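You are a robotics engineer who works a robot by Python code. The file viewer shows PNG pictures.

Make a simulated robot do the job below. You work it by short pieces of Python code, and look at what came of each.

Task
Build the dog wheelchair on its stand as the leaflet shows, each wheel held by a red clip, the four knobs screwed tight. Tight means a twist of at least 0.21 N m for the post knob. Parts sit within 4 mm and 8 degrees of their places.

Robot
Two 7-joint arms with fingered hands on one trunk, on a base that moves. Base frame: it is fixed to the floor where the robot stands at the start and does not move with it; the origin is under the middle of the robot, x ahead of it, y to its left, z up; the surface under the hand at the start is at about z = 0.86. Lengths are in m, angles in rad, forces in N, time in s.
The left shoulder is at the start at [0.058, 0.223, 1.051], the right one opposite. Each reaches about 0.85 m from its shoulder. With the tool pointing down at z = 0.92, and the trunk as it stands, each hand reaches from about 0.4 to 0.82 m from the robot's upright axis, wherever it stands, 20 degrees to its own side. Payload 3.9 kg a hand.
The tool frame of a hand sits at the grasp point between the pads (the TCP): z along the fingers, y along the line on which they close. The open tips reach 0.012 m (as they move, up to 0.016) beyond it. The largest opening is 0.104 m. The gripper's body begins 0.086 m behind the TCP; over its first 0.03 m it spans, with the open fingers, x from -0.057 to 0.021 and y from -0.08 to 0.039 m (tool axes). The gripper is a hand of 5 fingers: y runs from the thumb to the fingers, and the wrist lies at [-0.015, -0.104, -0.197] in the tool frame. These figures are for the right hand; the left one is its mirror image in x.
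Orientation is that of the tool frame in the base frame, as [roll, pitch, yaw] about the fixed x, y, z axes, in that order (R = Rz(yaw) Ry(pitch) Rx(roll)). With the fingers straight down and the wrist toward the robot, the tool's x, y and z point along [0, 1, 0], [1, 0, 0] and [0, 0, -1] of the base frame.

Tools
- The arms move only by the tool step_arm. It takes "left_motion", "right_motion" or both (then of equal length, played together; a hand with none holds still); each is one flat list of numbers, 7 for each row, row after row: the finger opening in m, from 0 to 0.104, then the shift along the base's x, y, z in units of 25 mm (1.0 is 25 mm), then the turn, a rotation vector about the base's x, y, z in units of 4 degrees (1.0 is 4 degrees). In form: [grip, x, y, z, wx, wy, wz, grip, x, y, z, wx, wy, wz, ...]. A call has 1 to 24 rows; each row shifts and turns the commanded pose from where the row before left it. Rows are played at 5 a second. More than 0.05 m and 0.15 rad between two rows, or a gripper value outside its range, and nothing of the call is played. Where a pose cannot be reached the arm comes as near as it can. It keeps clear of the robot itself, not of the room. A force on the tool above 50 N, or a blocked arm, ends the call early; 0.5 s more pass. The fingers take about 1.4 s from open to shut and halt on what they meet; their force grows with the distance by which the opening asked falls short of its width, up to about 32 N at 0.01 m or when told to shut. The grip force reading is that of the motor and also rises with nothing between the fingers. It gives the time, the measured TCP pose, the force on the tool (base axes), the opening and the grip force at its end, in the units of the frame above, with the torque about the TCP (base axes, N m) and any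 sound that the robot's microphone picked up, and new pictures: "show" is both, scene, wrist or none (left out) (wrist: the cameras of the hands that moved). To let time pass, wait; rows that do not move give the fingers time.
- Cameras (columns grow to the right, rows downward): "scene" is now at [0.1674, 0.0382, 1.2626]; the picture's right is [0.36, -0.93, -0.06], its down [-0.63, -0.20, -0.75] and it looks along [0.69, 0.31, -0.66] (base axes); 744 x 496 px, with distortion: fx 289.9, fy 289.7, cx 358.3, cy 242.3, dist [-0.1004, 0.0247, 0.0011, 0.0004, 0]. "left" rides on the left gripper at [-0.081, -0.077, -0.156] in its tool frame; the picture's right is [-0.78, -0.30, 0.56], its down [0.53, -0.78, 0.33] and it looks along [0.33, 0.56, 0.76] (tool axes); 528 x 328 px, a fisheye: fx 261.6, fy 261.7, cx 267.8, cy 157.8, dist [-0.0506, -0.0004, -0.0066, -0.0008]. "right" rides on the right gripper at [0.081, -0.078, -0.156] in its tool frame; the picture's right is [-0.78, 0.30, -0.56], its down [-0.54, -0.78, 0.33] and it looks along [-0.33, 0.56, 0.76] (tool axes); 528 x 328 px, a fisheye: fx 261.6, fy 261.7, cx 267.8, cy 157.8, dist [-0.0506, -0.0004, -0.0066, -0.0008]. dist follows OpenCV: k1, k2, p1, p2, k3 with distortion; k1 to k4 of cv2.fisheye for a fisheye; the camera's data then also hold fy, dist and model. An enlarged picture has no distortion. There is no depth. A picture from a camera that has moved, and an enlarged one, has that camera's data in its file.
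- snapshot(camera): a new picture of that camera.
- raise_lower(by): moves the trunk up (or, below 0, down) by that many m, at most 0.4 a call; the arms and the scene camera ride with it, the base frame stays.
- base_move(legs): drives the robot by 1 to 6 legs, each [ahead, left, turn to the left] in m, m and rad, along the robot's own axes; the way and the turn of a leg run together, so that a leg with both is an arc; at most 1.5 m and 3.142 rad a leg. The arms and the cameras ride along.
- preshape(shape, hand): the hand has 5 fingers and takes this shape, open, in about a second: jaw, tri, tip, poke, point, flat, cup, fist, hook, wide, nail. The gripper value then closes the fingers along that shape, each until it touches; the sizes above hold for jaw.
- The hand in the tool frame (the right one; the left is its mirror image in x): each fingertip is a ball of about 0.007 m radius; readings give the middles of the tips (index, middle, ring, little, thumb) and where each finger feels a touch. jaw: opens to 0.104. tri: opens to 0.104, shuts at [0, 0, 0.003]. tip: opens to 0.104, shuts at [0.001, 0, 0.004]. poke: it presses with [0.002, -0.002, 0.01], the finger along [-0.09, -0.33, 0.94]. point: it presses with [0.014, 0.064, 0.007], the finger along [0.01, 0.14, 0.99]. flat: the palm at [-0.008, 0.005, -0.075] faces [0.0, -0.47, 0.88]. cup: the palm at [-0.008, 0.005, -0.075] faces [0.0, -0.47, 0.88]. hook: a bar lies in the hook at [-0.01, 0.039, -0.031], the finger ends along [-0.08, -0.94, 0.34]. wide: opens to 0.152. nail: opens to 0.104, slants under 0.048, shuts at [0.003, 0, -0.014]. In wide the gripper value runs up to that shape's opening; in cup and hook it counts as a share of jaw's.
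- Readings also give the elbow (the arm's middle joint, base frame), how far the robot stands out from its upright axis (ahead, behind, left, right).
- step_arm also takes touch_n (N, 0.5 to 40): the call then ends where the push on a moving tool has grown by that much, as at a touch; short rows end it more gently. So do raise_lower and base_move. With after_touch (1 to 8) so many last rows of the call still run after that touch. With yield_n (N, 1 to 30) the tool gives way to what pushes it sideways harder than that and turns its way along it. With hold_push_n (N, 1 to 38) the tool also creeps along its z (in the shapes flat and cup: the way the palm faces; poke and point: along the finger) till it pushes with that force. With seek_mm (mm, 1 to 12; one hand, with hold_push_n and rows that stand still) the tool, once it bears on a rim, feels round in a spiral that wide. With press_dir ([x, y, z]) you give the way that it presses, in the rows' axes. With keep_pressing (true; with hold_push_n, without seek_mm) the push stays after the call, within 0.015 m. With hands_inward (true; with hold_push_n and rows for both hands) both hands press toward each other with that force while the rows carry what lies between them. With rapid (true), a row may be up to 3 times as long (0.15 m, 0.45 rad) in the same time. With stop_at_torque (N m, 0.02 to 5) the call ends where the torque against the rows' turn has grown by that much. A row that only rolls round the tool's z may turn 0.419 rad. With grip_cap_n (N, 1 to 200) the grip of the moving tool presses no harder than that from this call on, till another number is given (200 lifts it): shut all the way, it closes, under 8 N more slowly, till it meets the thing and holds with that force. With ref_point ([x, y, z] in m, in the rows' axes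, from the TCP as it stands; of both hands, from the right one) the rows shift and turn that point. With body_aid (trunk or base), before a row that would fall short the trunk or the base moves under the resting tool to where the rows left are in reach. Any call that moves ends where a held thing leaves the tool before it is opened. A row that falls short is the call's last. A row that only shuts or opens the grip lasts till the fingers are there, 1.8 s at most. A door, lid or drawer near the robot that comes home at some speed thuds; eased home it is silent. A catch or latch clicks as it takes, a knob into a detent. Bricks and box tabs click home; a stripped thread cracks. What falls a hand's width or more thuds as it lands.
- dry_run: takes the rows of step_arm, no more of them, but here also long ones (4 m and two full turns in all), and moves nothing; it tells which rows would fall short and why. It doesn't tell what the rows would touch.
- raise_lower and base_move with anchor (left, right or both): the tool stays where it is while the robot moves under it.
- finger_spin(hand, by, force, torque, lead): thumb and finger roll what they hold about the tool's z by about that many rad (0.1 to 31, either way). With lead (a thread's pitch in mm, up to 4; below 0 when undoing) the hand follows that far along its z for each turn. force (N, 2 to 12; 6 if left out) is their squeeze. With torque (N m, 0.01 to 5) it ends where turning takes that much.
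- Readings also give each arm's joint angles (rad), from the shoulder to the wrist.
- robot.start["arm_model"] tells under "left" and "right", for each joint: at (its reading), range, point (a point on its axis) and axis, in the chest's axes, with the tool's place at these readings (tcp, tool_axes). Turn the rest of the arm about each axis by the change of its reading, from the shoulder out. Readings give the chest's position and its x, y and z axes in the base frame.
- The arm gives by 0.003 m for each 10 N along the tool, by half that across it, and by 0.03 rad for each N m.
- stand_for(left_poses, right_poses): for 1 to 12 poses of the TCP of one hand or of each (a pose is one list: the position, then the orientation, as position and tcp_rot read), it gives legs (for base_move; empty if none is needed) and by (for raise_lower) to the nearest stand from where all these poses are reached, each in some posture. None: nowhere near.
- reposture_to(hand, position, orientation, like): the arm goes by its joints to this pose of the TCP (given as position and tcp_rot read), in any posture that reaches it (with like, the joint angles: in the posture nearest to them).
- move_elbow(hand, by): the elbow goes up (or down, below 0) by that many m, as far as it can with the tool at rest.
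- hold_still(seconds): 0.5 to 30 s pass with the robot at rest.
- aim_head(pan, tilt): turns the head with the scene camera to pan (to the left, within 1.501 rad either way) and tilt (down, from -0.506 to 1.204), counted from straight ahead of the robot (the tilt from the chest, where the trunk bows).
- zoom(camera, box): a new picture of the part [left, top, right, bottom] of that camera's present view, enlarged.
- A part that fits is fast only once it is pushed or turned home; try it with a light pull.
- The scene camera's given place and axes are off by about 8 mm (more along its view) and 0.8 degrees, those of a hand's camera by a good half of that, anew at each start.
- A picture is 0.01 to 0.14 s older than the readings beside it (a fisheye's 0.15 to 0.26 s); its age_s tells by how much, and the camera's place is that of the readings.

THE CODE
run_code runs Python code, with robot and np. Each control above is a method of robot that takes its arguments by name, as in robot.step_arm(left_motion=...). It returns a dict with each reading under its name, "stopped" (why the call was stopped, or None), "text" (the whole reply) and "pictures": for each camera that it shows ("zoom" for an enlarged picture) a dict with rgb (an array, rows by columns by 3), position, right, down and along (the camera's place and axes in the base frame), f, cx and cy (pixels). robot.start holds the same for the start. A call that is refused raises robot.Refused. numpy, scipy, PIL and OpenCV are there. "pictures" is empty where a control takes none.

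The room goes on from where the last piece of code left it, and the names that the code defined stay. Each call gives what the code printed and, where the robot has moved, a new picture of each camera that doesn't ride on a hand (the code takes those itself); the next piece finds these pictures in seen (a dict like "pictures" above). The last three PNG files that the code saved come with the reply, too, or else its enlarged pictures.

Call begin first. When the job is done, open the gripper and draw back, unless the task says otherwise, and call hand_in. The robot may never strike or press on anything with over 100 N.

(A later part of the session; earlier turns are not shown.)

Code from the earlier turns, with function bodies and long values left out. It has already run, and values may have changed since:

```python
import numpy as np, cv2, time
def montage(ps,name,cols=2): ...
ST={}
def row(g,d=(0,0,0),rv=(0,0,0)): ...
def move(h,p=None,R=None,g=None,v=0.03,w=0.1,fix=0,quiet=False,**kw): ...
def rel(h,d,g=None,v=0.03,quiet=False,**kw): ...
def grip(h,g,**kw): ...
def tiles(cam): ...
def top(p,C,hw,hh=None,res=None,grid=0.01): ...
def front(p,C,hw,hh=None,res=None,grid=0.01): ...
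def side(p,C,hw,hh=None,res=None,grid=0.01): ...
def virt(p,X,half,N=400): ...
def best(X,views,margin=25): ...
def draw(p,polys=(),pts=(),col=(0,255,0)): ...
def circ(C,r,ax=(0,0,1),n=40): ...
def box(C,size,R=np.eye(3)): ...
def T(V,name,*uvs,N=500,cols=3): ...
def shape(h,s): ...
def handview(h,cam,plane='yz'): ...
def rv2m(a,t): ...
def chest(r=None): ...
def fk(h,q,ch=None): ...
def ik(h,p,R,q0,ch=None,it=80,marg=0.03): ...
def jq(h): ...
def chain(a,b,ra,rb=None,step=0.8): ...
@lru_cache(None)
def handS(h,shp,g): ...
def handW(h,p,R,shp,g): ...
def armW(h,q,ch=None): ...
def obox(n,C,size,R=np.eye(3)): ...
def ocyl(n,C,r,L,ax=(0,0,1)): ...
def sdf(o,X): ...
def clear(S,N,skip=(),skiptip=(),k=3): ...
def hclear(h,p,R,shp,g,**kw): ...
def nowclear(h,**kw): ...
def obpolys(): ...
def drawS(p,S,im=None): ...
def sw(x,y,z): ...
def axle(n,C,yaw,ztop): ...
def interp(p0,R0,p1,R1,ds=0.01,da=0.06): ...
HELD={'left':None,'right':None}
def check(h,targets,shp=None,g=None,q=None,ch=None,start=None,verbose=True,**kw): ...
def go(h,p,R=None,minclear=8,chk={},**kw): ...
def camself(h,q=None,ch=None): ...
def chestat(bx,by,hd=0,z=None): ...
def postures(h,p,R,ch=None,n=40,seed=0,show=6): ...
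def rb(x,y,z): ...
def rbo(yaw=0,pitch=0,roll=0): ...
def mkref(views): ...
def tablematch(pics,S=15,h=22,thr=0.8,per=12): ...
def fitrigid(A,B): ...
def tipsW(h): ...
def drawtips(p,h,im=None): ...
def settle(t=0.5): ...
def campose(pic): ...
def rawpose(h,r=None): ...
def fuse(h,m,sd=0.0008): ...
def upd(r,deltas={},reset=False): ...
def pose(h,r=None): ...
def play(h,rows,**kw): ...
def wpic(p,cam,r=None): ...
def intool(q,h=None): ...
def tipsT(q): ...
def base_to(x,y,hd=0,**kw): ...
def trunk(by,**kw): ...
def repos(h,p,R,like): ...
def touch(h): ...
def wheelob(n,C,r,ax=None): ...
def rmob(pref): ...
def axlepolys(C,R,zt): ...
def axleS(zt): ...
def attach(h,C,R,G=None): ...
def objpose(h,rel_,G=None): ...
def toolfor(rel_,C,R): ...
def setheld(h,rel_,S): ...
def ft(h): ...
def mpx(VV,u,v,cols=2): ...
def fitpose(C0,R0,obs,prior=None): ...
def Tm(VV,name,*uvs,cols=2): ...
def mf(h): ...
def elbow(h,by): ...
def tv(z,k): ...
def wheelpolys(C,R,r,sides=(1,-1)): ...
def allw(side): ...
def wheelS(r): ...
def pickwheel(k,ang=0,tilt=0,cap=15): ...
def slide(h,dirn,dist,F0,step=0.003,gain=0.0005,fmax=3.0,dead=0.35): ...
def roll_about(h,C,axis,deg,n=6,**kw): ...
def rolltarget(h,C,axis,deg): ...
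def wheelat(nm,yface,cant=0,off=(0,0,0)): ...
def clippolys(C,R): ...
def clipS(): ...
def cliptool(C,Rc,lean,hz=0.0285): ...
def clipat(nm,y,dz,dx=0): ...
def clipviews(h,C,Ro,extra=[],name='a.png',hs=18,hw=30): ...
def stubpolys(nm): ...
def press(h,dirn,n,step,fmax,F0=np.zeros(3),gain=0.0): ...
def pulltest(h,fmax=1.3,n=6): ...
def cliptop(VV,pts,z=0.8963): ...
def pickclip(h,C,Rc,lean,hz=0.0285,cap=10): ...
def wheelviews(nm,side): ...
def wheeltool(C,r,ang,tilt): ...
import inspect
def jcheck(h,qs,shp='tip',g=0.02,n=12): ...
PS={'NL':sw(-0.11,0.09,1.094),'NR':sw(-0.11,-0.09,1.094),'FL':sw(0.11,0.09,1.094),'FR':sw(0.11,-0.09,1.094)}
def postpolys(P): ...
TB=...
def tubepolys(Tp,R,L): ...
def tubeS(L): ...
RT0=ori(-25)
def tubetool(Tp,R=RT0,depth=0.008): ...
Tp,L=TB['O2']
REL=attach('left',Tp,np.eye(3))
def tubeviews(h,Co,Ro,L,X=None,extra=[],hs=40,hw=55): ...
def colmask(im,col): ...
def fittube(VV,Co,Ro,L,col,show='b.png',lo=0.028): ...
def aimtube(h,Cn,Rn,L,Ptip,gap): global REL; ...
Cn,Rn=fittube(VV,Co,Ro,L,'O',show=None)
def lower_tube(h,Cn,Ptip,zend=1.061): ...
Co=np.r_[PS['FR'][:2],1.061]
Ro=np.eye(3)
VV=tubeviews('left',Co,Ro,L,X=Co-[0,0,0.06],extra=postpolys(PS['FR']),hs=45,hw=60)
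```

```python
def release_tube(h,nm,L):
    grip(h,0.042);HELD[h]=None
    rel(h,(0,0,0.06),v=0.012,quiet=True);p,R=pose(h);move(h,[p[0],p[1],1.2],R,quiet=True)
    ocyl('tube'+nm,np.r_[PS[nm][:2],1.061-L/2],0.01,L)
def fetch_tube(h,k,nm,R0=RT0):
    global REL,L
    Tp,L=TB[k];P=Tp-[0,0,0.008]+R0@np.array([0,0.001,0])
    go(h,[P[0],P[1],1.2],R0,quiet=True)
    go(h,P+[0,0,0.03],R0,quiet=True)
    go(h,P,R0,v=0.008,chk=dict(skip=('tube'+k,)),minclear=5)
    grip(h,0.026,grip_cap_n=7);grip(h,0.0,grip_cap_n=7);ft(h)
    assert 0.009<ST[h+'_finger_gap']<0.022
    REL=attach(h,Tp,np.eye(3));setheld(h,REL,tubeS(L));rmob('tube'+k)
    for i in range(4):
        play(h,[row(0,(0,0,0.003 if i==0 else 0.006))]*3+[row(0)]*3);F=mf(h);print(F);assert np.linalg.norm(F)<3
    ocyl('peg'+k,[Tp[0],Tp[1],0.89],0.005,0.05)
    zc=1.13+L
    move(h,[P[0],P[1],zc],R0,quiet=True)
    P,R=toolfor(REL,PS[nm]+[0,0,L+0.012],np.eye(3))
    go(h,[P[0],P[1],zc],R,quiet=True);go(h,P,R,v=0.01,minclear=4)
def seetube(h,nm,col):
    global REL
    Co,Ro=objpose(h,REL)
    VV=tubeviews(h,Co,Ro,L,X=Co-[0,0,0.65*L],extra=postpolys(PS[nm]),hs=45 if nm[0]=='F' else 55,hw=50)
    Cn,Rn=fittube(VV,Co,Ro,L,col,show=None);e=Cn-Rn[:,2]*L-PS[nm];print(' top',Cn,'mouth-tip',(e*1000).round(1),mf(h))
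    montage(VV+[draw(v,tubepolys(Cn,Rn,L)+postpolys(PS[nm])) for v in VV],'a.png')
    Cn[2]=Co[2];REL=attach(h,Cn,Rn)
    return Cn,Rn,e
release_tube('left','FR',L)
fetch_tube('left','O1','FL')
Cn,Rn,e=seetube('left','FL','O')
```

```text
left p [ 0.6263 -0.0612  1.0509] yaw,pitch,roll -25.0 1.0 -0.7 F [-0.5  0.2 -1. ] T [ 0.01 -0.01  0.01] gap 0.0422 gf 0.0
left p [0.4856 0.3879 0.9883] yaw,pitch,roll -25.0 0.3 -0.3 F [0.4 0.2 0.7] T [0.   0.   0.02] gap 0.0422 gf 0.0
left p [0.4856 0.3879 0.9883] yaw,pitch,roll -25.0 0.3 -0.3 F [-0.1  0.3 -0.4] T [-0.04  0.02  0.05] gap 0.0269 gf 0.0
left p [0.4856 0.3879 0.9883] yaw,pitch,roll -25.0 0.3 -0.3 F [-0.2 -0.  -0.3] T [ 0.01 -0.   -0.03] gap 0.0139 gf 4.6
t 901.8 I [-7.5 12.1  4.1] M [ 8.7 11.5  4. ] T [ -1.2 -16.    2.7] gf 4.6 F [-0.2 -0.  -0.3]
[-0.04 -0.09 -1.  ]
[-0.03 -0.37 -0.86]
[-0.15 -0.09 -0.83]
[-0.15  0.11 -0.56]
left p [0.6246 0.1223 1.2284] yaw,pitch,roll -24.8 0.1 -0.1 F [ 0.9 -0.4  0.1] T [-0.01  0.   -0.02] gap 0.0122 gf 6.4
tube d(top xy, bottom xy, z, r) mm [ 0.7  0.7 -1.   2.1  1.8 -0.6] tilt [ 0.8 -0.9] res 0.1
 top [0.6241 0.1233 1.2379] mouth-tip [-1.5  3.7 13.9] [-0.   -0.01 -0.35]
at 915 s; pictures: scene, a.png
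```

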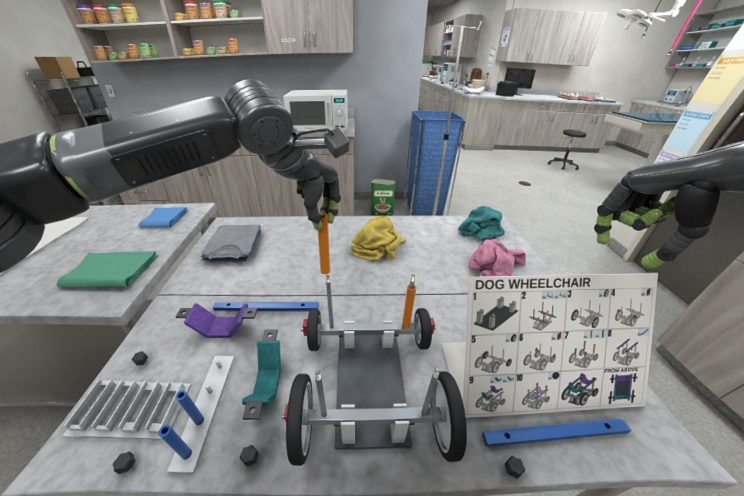

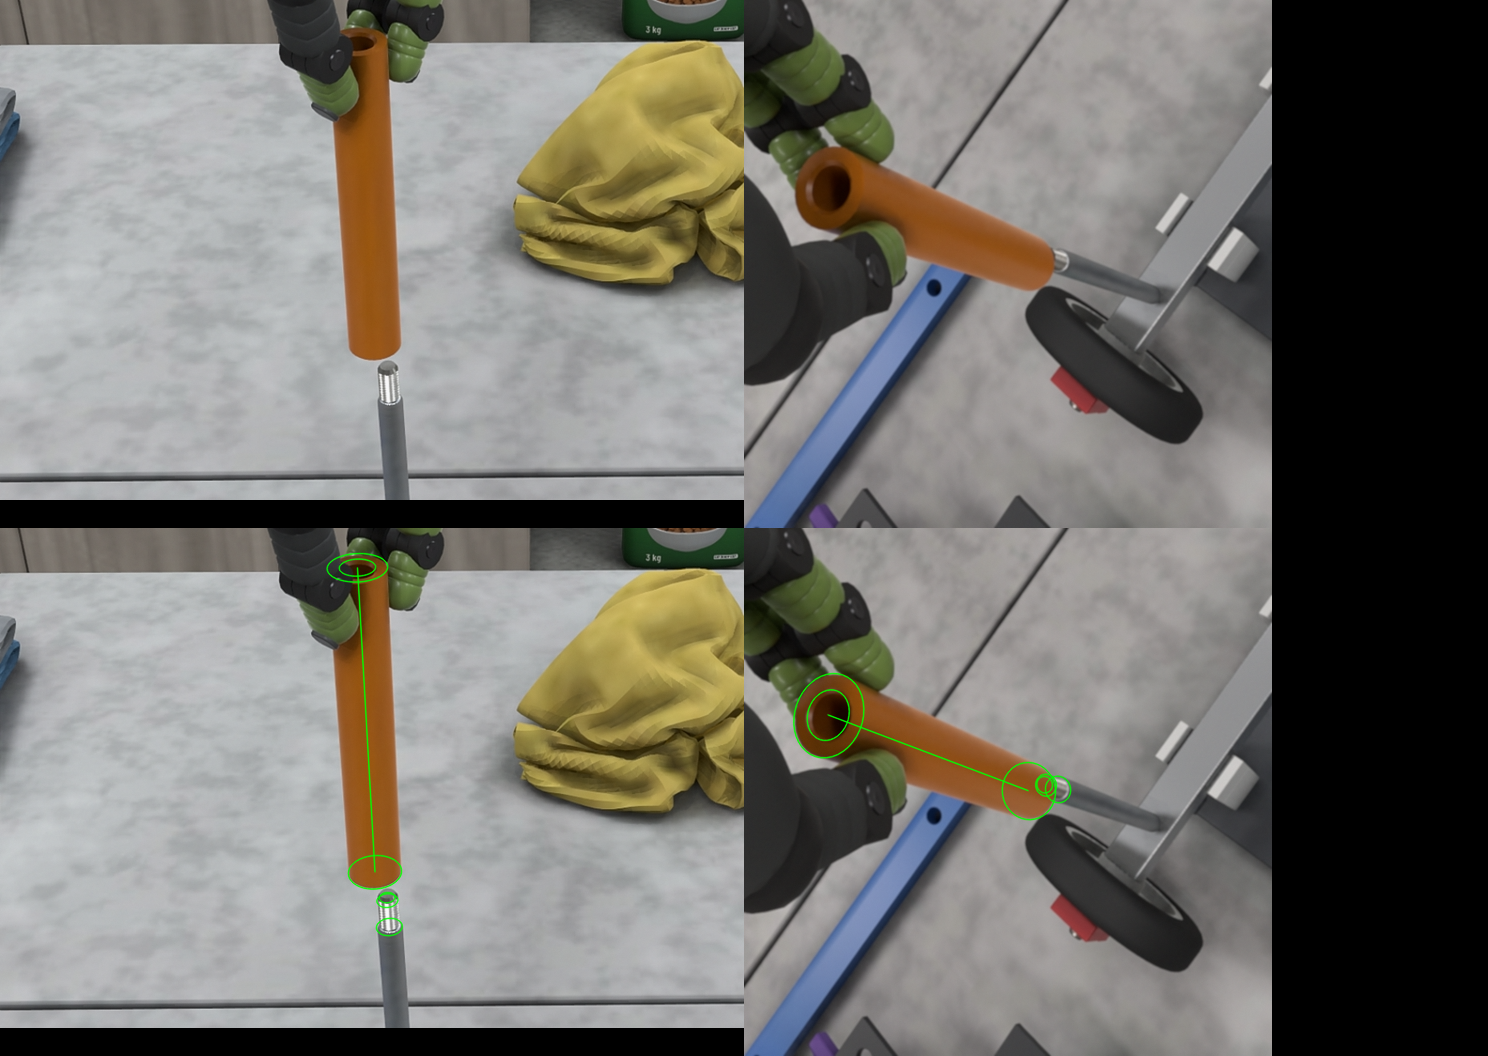

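```python
def start_tube(h,nm,col,Cn,Rn,e):
    play(h,[row(0,(-e[0]/2,-e[1]/2,-(Cn[2]-L-1.094-0.005)/2))]*2)
    for i in range(3):
        Cn,Rn,e=seetube(h,nm,col)
        if np.linalg.norm(e[:2])>0.0007: play(h,[row(0,(-e[0],-e[1],0))]+[row(0)]*2)
        if np.linalg.norm(e[:2])<0.002: break
    for i in range(4):
        play(h,[row(0,(0,0,-0.002))]*2+[row(0)]*3);F=mf(h);print(F)
        if F[2]>0.8: break
    return seetube(h,nm,col)
Cn,Rn,e=start_tube('left','FL','O',Cn,Rn,e)
if np.linalg.norm(e[:2])<0.003 and e[2]<-0.006 and mf('left')[2]<0.5:
    lower_tube('left',Cn,PS['FL'])
    Co=np.r_[PS['FL'][:2],1.061];VV=tubeviews('left',Co,np.eye(3),L,X=Co-[0,0,0.06],extra=postpolys(PS['FL']),hs=45,hw=60)
```

```text
tube d(top xy, bottom xy, z, r) mm [ 0.9  0.3  0.6  0.3  0.5 -0.6] tilt [ 0.9 -0.8] res 0.1
 top [0.6264 0.12   1.2297] mouth-tip [0.5 0.3 5.7] [-0.02 -0.07 -0.96]
[ 0.21  0.31 -1.  ]
[ 0.2   0.11 -1.04]
[ 0.06 -0.18 -0.88]
[-0.1   0.01 -0.7 ]
tube d(top xy, bottom xy, z, r) mm [ 0.6 -0.3 -1.   0.4  0.8 -0.6] tilt [ 1.6 -1.1] res 0.1
 top [0.627  0.1196 1.2138] mouth-tip [ -0.5   0.6 -10.1] [-0.45 -0.15 -0.72]
[-0.01  0.03 -0.28]
  top z 1.2032 [ 0.04  0.28 -0.48]
  top z 1.1992 [ 0.17 -0.06 -0.8 ]
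  top z 1.1953 [ 0.08  0.05 -0.78]
  top z 1.1915 [ 0.1  -0.02 -0.15]
  top z 1.1714 [-0.08  0.16 -0.67]
  top z 1.1513 [ 0.5  -0.37 -0.58]
  top z 1.1316 [ 0.   -0.03 -0.74]
  top z 1.1113 [ 0.35 -0.22 -0.58]
  top z 1.0912 [ 0.4  -0.28 -1.13]
  top z 1.0711 [ 0.81  0.08 -0.7 ]
  top z 1.0638 [ 0.43 -0.25 -0.82]
  top z 1.0622 [-0.24 -0.12 -0.35]
  top z 1.0608 [ 0.08  0.02 -0.65]
  top z 1.0594 [0.11 0.08 0.28]
  top z 1.0583 [ 0.37 -0.09  1.73]
at 941 s; pictures: scene, a.png
```

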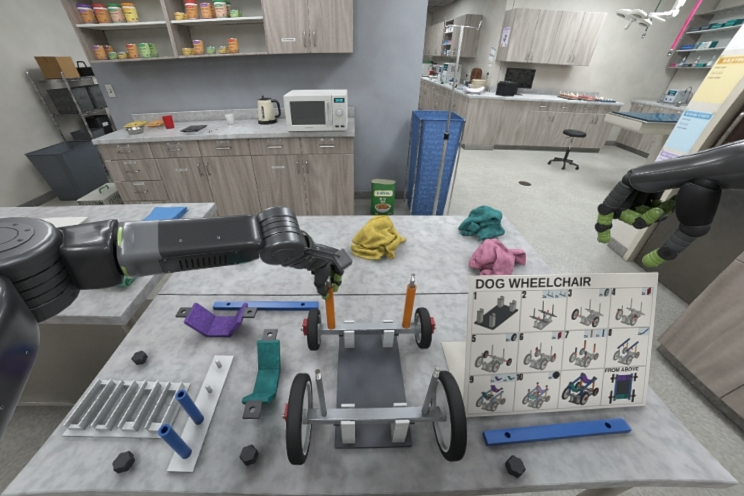

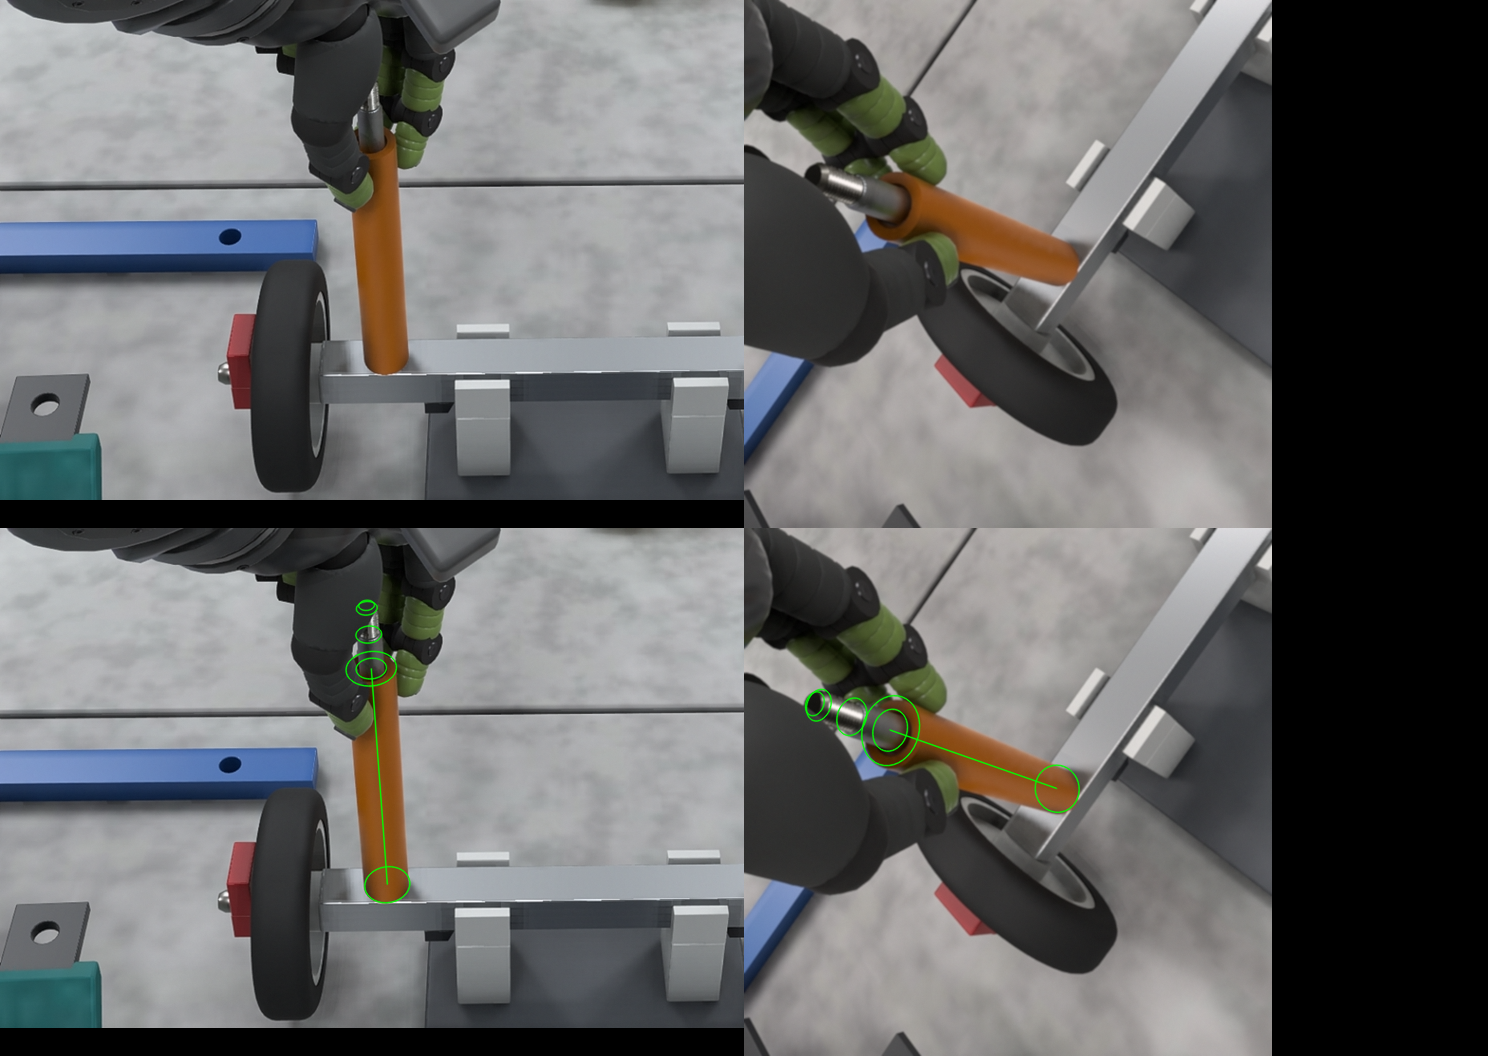

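```python
release_tube('left','FL',L)
go('left',[0.55,0.35,1.22],RT0,quiet=True)
base_to(-0.08,0.06,0)
fetch_tube('left','B2','NR')
print(jq('left'),camself('left'))
Cn,Rn,e=seetube('left','NR','B')
```

```text
left p [0.6234 0.1217 1.0503] yaw,pitch,roll -24.9 0.0 -0.1 F [ 0.1 -1.2 -0.8] T [-0.01 -0.01  0.  ] gap 0.0413 gf 0.1
base [-0.0798  0.057 ] -0.1 None
left p [0.4232 0.3859 0.9631] yaw,pitch,roll -25.3 0.0 -0.3 F [ 0.2 -0.7 -0.1] T [ 0.    0.   -0.02] gap 0.0414 gf 0.2
left p [0.4234 0.3858 0.9633] yaw,pitch,roll -25.3 0.0 -0.3 F [-0.5 -0.2  0. ] T [-0.02 -0.03 -0.01] gap 0.0258 gf 0.0
left p [0.4234 0.3858 0.9633] yaw,pitch,roll -25.3 0.1 -0.3 F [-0.1  0.8  0.1] T [-0.   -0.01  0.01] gap 0.0123 gf 5.2
t 957.3 I [-8.8 12.3  3.4] M [ 8.8 12.2  3.9] T [ -0.5 -15.9   2.6] gf 5.2 F [-0.1  0.8  0.1]
[-0.22 -0.07 -0.38]
[-0.   -0.04 -0.49]
[ 0.    0.11 -0.4 ]
[-0.12  0.06 -0.52]
left p [ 0.4096 -0.0639  1.2036] yaw,pitch,roll -25.4 0.2 -0.3 F [-0.5 -0.4 -1. ] T [ 0.01 -0.03  0.01] gap 0.011 gf 7.1
[ 1.979  0.077 -1.672  1.438  1.445 -1.168  1.011] 48
tube d(top xy, bottom xy, z, r) mm [ 1.6 -0.6 -2.2  0.3 -0.7 -0.6] tilt [ 2.  -0.4] res 0.18
 top [ 0.4095 -0.0637  1.2106] mouth-tip [-2.1  0.2 11.7] [ 0.18  0.28 -0.94]
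at 972 s; pictures: scene, a.png
```

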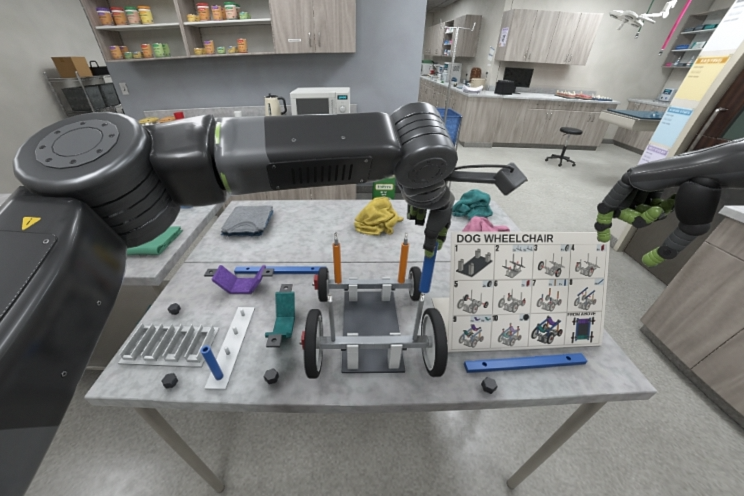

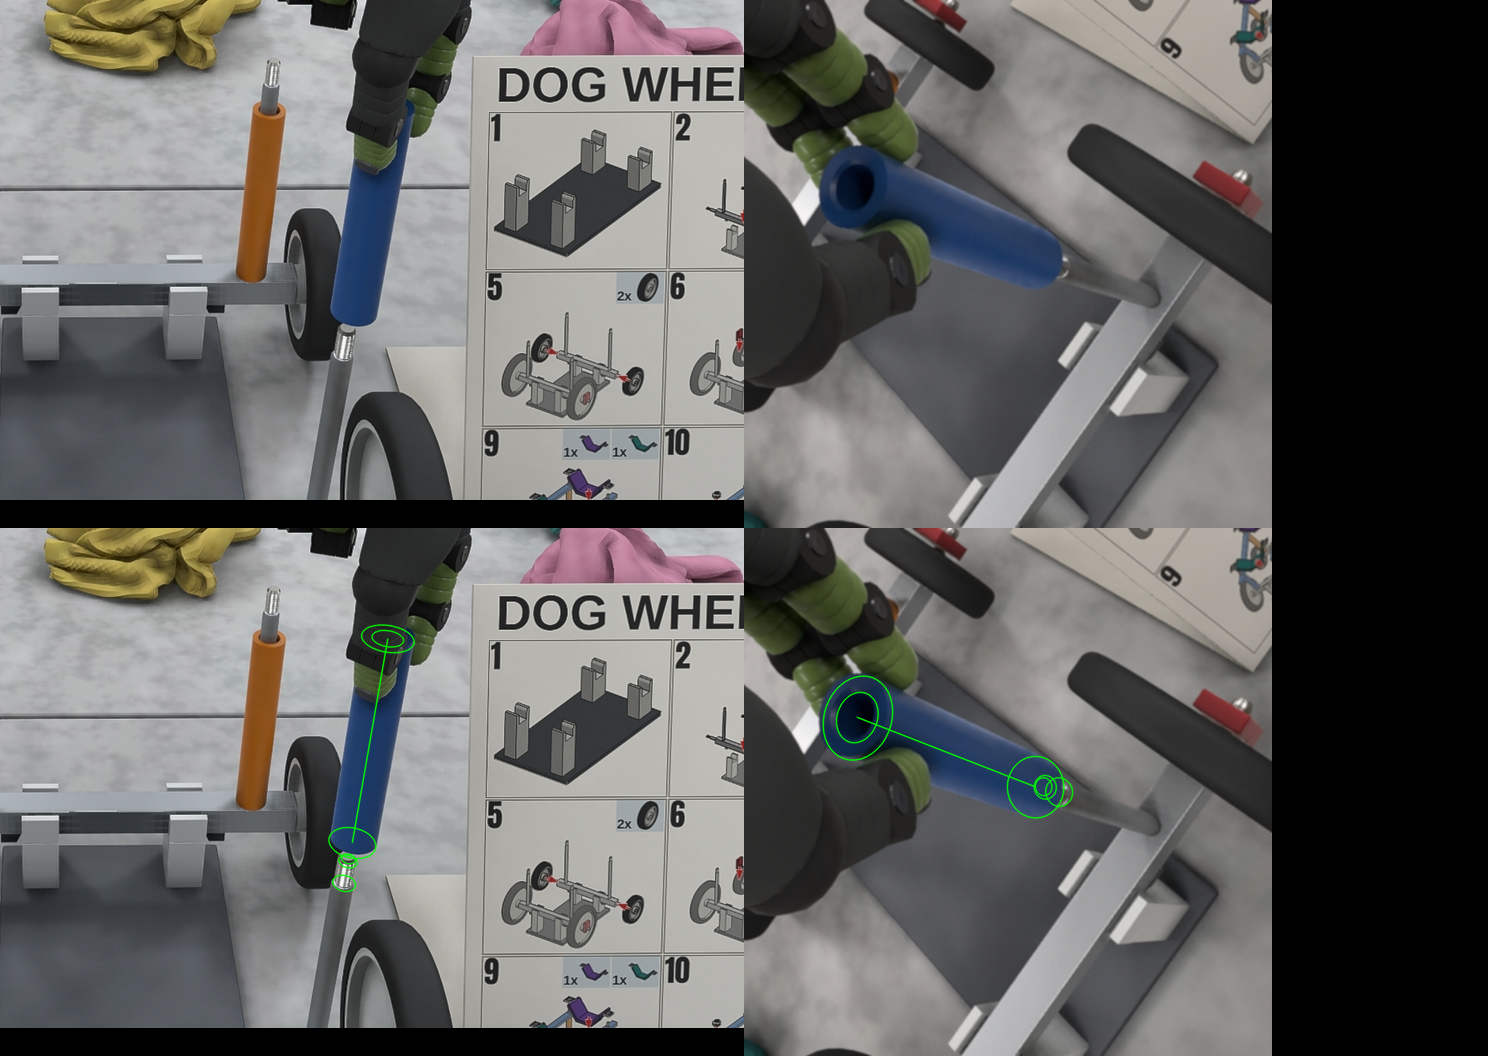

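```python
def colmask(im,col):
    g=cv2.GaussianBlur(im,(0,0),0.7);hsv=cv2.cvtColor(g,cv2.COLOR_RGB2HSV).astype(int);H,S_,V_=hsv[...,0],hsv[...,1],hsv[...,2];g=g.astype(int)
    if col=='O': m=(H>=5)&(H<=18)&(S_>105)
    if col=='B': m=(H>=100)&(H<=118)&(g[...,2]-g[...,0]>36)
    return m.astype(np.uint8)
Co,Ro=objpose('left',REL)
VV=tubeviews('left',Co,Ro,L,X=Co-[0,0,0.65*L],extra=postpolys(PS['NR']),hs=45,hw=50)
Cn,Rn=fittube(VV,Co,Ro,L,'B');e=Cn-Rn[:,2]*L-PS['NR'];print(e)
montage([colmask(v['rgb'],'B')[...,None]*v['rgb']+(1-colmask(v['rgb'],'B')[...,None])*(v['rgb']//2+120) for v in VV],'a.png')
```

```text
tube d(top xy, bottom xy, z, r) mm [ 1.  -0.1 -0.2 -0.1  1.1 -0.5] tilt [ 2.7 -0.4] res 0.12
[-0.0023  0.0001  0.0135]
at 972 s; pictures: scene, b.png, a.png
```

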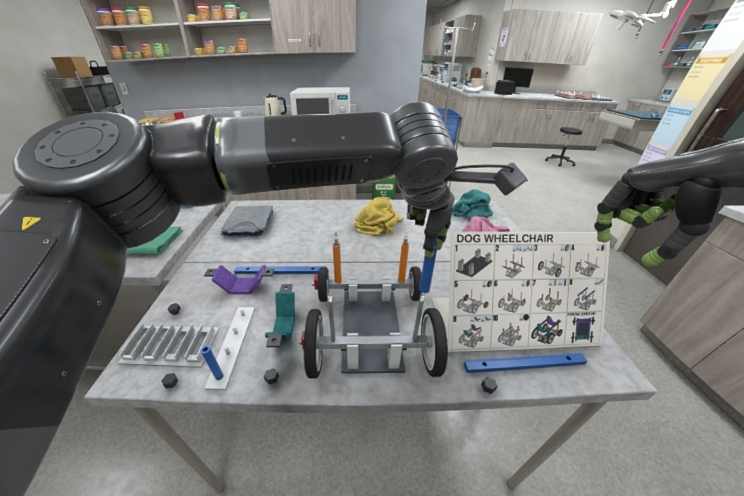

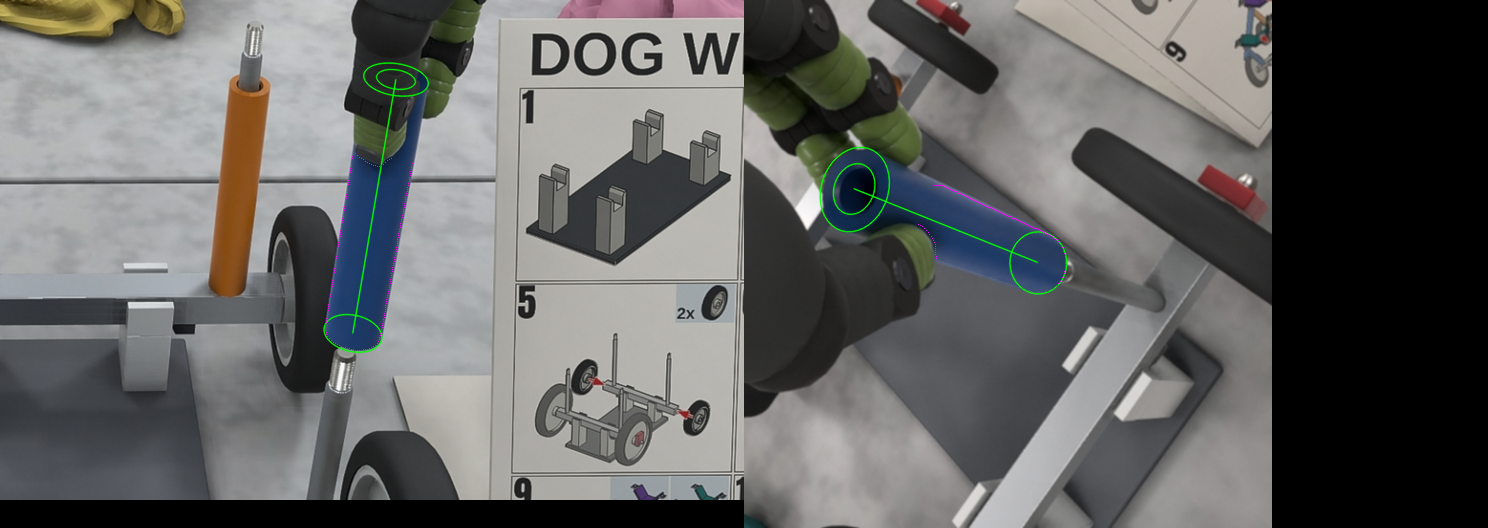

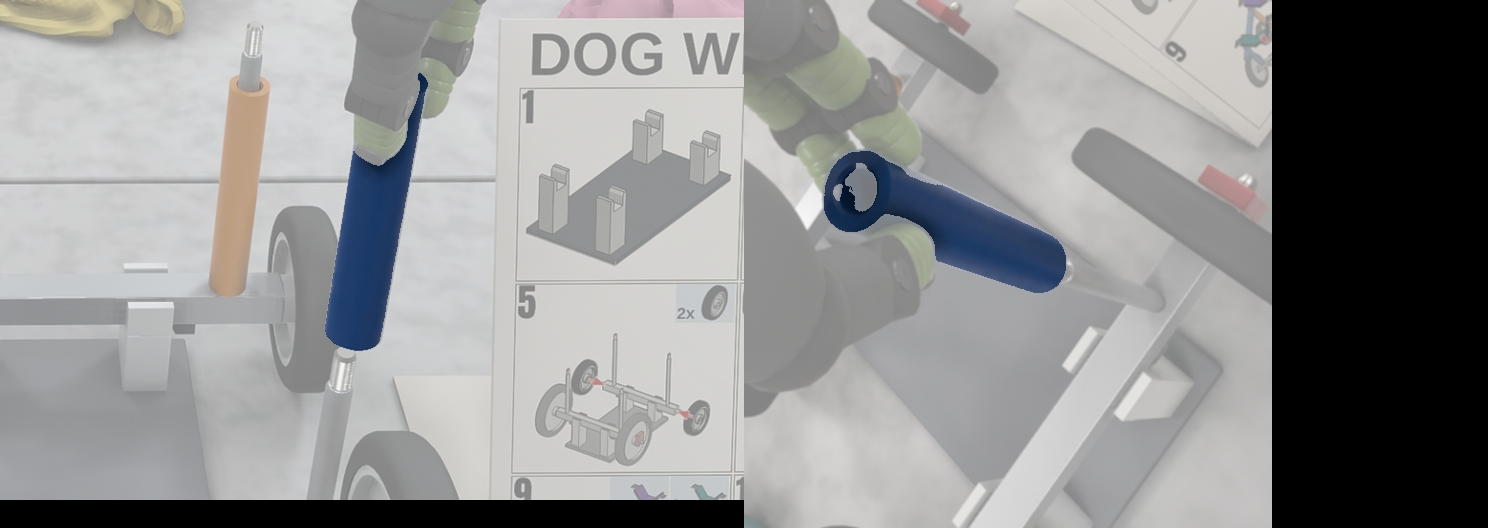

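```python
REL=attach('left',Cn,Rn)
Cn,Rn,e=start_tube('left','NR','B',Cn,Rn,e)
if np.linalg.norm(e[:2])<0.003 and e[2]<-0.006 and mf('left')[2]<0.5:
    lower_tube('left',Cn,PS['NR'])
    Co=np.r_[PS['NR'][:2],1.061];VV=tubeviews('left',Co,np.eye(3),L,X=Co-[0,0,0.06],extra=postpolys(PS['NR']),hs=45,hw=60)
```

```text
tube d(top xy, bottom xy, z, r) mm [ 1.2 -0.1  0.2 -0.1 -0.6 -0.4] tilt [ 3.3 -0.4] res 0.16
 top [ 0.4141 -0.0638  1.2036] mouth-tip [0.4 0.1 4.8] [ 0.11 -0.1  -0.42]
[ 0.26 -0.18 -0.32]
[ 0.14 -0.14 -0.77]
[ 0.09 -0.04 -0.49]
[-0.05  0.   -0.64]
tube d(top xy, bottom xy, z, r) mm [ 0.7  0.6 -0.7  0.1 -1.1 -0.4] tilt [ 4.  -0.1] res 0.15
 top [ 0.4145 -0.0628  1.187 ] mouth-tip [ -0.6   0.7 -11.7] [ 0.05  0.33 -0.32]
[ 0.13 -0.07 -0.07]
  top z 1.1780 [ 0.32  0.34 -0.63]
  top z 1.1740 [ 0.49  0.11 -0.89]
  top z 1.1701 [ 0.13  0.28 -0.67]
  top z 1.1662 [ 0.39 -0.06 -0.62]
  top z 1.1462 [ 0.2   0.1  -0.45]
  top z 1.1260 [ 0.41 -0.16 -1.04]
  top z 1.1061 [ 0.77 -0.14 -0.38]
  top z 1.0865 [ 0.74  0.46 -0.46]
  top z 1.0766 [ 0.68  0.55 -0.16]
  top z 1.0665 [ 0.66  0.24 -0.42]
  top z 1.0640 [ 0.47  0.69 -0.28]
  top z 1.0622 [ 0.82  0.07 -0.55]
  top z 1.0611 [ 0.74  0.   -0.74]
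  top z 1.0600 [ 0.5  -0.16  0.66]
at 996 s; pictures: scene, a.png
```

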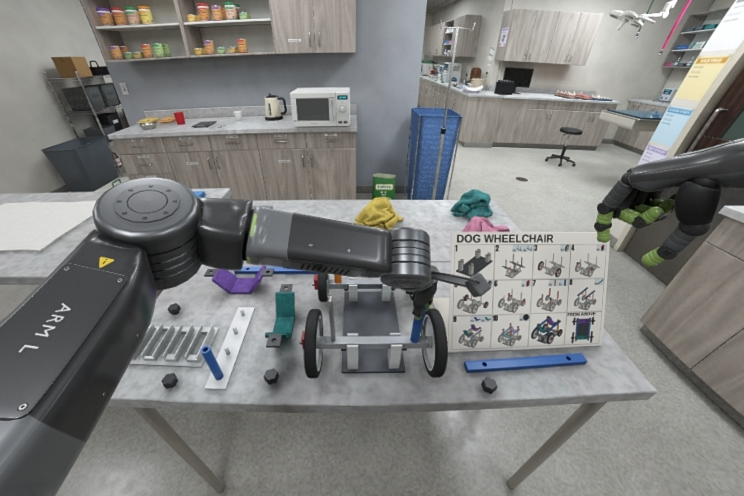

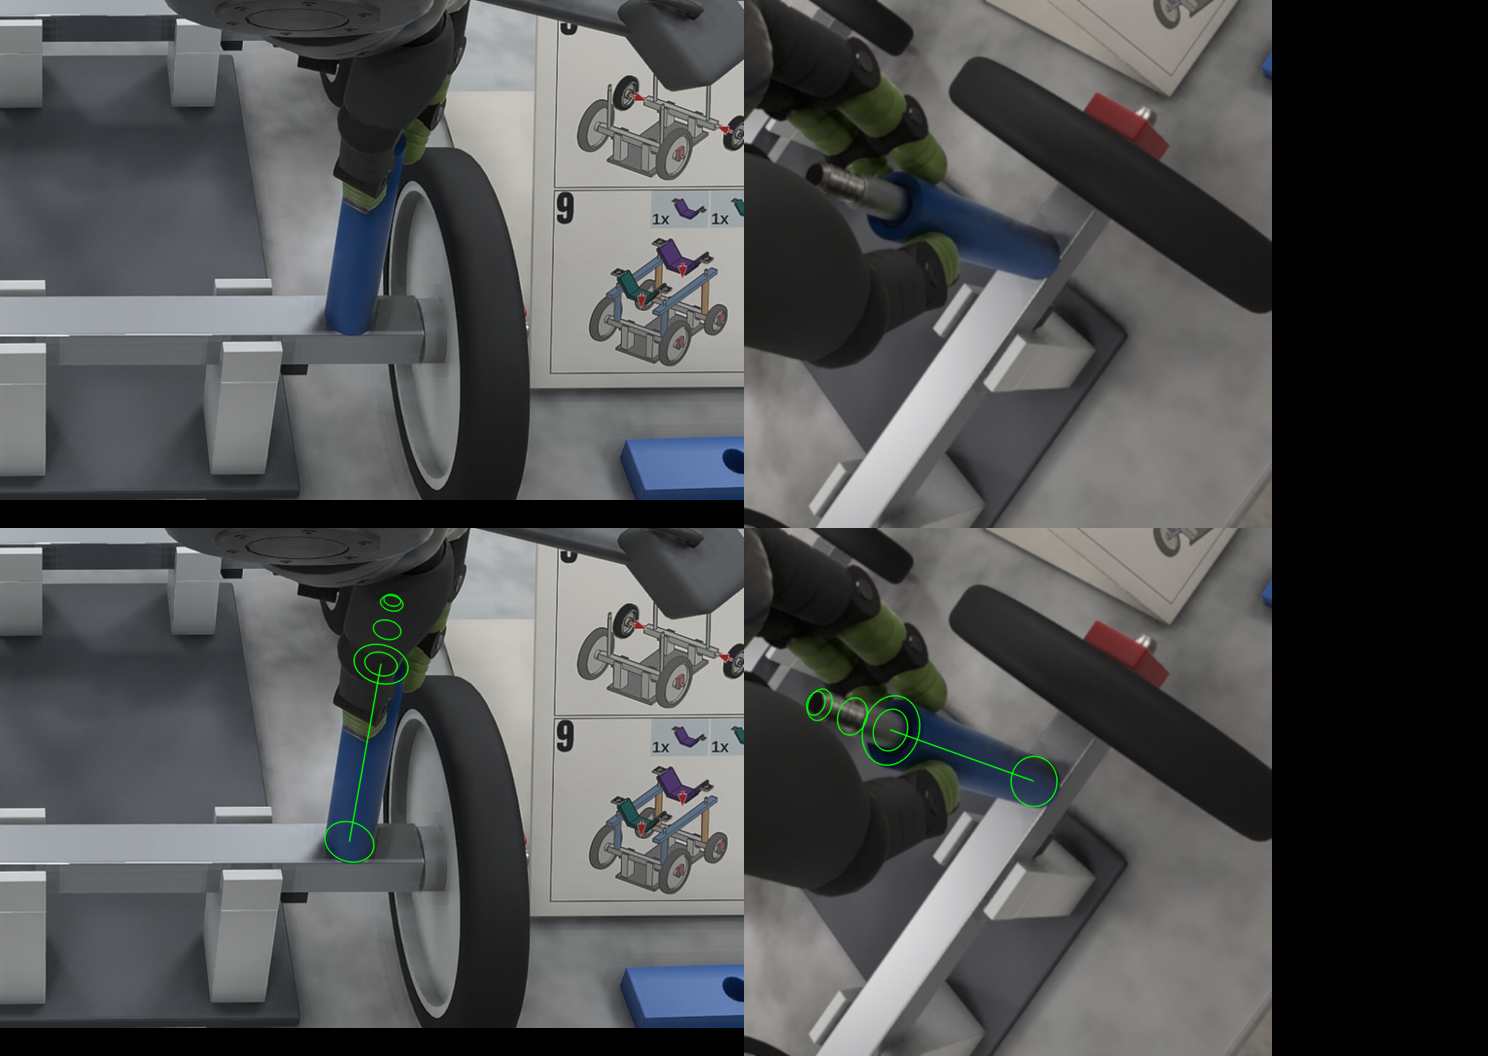

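```python
release_tube('left','NR',L)
fetch_tube('left','B1','NL')
Cn,Rn,e=seetube('left','NL','B')
assert np.linalg.norm(e[:2])<0.012
Cn,Rn,e=start_tube('left','NL','B',Cn,Rn,e)
if np.linalg.norm(e[:2])<0.003 and e[2]<-0.006 and mf('left')[2]<0.5:
    lower_tube('left',Cn,PS['NL'])
    Co=np.r_[PS['NL'][:2],1.061];VV=tubeviews('left',Co,np.eye(3),L,X=Co-[0,0,0.06],extra=postpolys(PS['NL']),hs=45,hw=60)
```

```text
left p [ 0.4069 -0.0635  1.0513] yaw,pitch,roll -25.3 0.3 -0.3 F [ 1.1  0.4 -0.9] T [-0.04  0.04  0.04] gap 0.0424 gf 0.1
left p [0.3594 0.3844 0.963 ] yaw,pitch,roll -24.9 -0.3 -0.2 F [1.2 0.4 0.5] T [ 0.01 -0.    0.01] gap 0.0424 gf 0.0
left p [0.3595 0.3843 0.9631] yaw,pitch,roll -24.9 -0.3 -0.2 F [ 1.1 -0.6 -0.1] T [ 0.01  0.02 -0.01] gap 0.0272 gf 0.0
left p [0.3595 0.3843 0.9631] yaw,pitch,roll -24.9 -0.3 -0.2 F [-0.2 -0.3  2. ] T [-0.04  0.01 -0.02] gap 0.0123 gf 5.7
t 1010.9 I [-9.  12.   4.1] M [ 9.3 12.7  4.1] T [  0.3 -16.5   2.8] gf 5.7 F [-0.2 -0.3  2. ]
[ 0.01 -0.1  -0.2 ]
[-0.27 -0.12 -0.36]
[-0.06 -0.16 -0.81]
[ 0.15  0.5  -0.19]
left p [0.4055 0.1165 1.2028] yaw,pitch,roll -24.8 -0.4 0.1 F [ 0.1  0.2 -0.5] T [ 0.02  0.   -0.01] gap 0.0112 gf 6.9
tube d(top xy, bottom xy, z, r) mm [ -24.5   91.5  107.5 -389.2  -35.6   -3.5] tilt [-14.9  54.1] res 2.17
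 top [0.3799 0.2085 1.1751] mouth-tip [ 3.3 -7.3 59.4] [-0.04 -0.08 -0.41]
Traceback (most recent call last):
  File "code151", line 5, in <module>
    Cn,Rn,e=start_tube('left','NL','B',Cn,Rn,e)
            ~~~~~~~~~~^^^^^^^^^^^^^^^^^^^^^^^^^
  File "code147", line 4, in start_tube
    Cn,Rn,e=seetube(h,nm,col)
            ~~~~~~~^^^^^^^^^^
  File "code146", line 25, in seetube
    Cn,Rn=fittube(VV,Co,Ro,L,col,show=None);e=Cn-Rn[:,2]*L-PS[nm];print(' top',Cn,'mouth-tip',(e*1000).round(1),mf(h))
          ~~~~~~~^^^^^^^^^^^^^^^^^^^^^^^^^^
  File "code141", line 11, in fittube
    ks=lab[us[:,1],us[:,0]];k=np.bincount(ks[ks>0]).argmax()
                              ~~~~~~~~~~~~~~~~~~~~~~~~~~~~^^
ValueError: attempt to get argmax of an empty sequence
at 1024 s; pictures: scene, a.png
```

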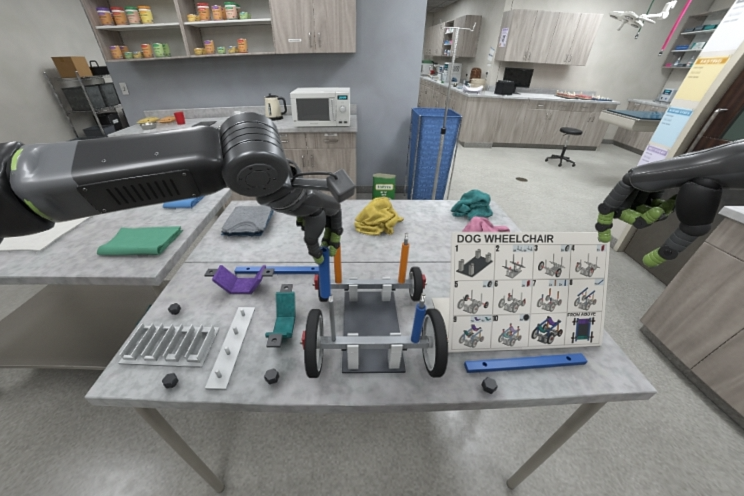

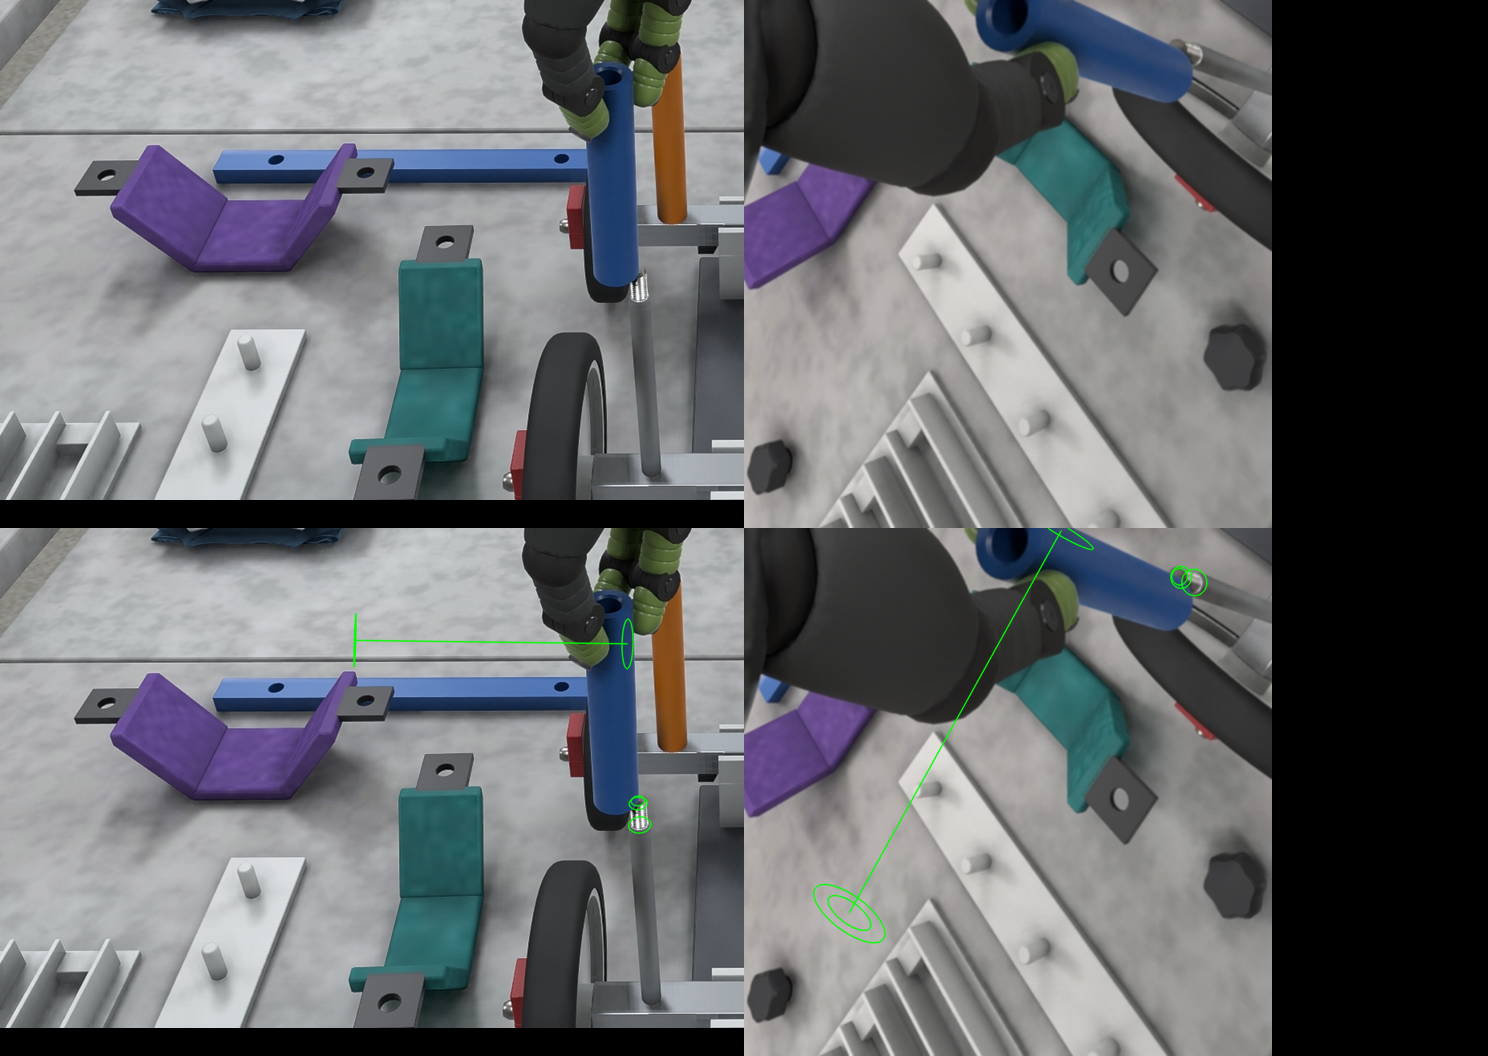

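```python
p,R=pose('left');REL=attach('left',p+[0,0,0.008]-R@np.array([0,0.001,0]),np.eye(3))
src=inspect.getsource(fittube).replace("keep=s>lo;","keep=(s>lo)&(np.linalg.norm(np.cross(w+d*t[:,None],a),axis=1)<0.016);")
exec(src)
rel('left',(0.003,-0.007,0.004),v=0.005)
Cn,Rn,e=seetube('left','NL','B')
```

```text
left p [0.4045 0.1164 1.1995] yaw,pitch,roll -24.9 -0.3 0.0 F [ 0.   0.1 -0.1] T [ 0.   -0.03  0.02] gap 0.0112 gf 6.5
tube d(top xy, bottom xy, z, r) mm [ 0.2 -0.4 -0.8  2.6 -0.3 -0.4] tilt [ 0.5 -1.6] res 0.12
 top [0.4038 0.1164 1.2072] mouth-tip [-1.   2.6  8.3] [-0.38 -0.24 -0.77]
at 1025 s; pictures: scene, a.png
```

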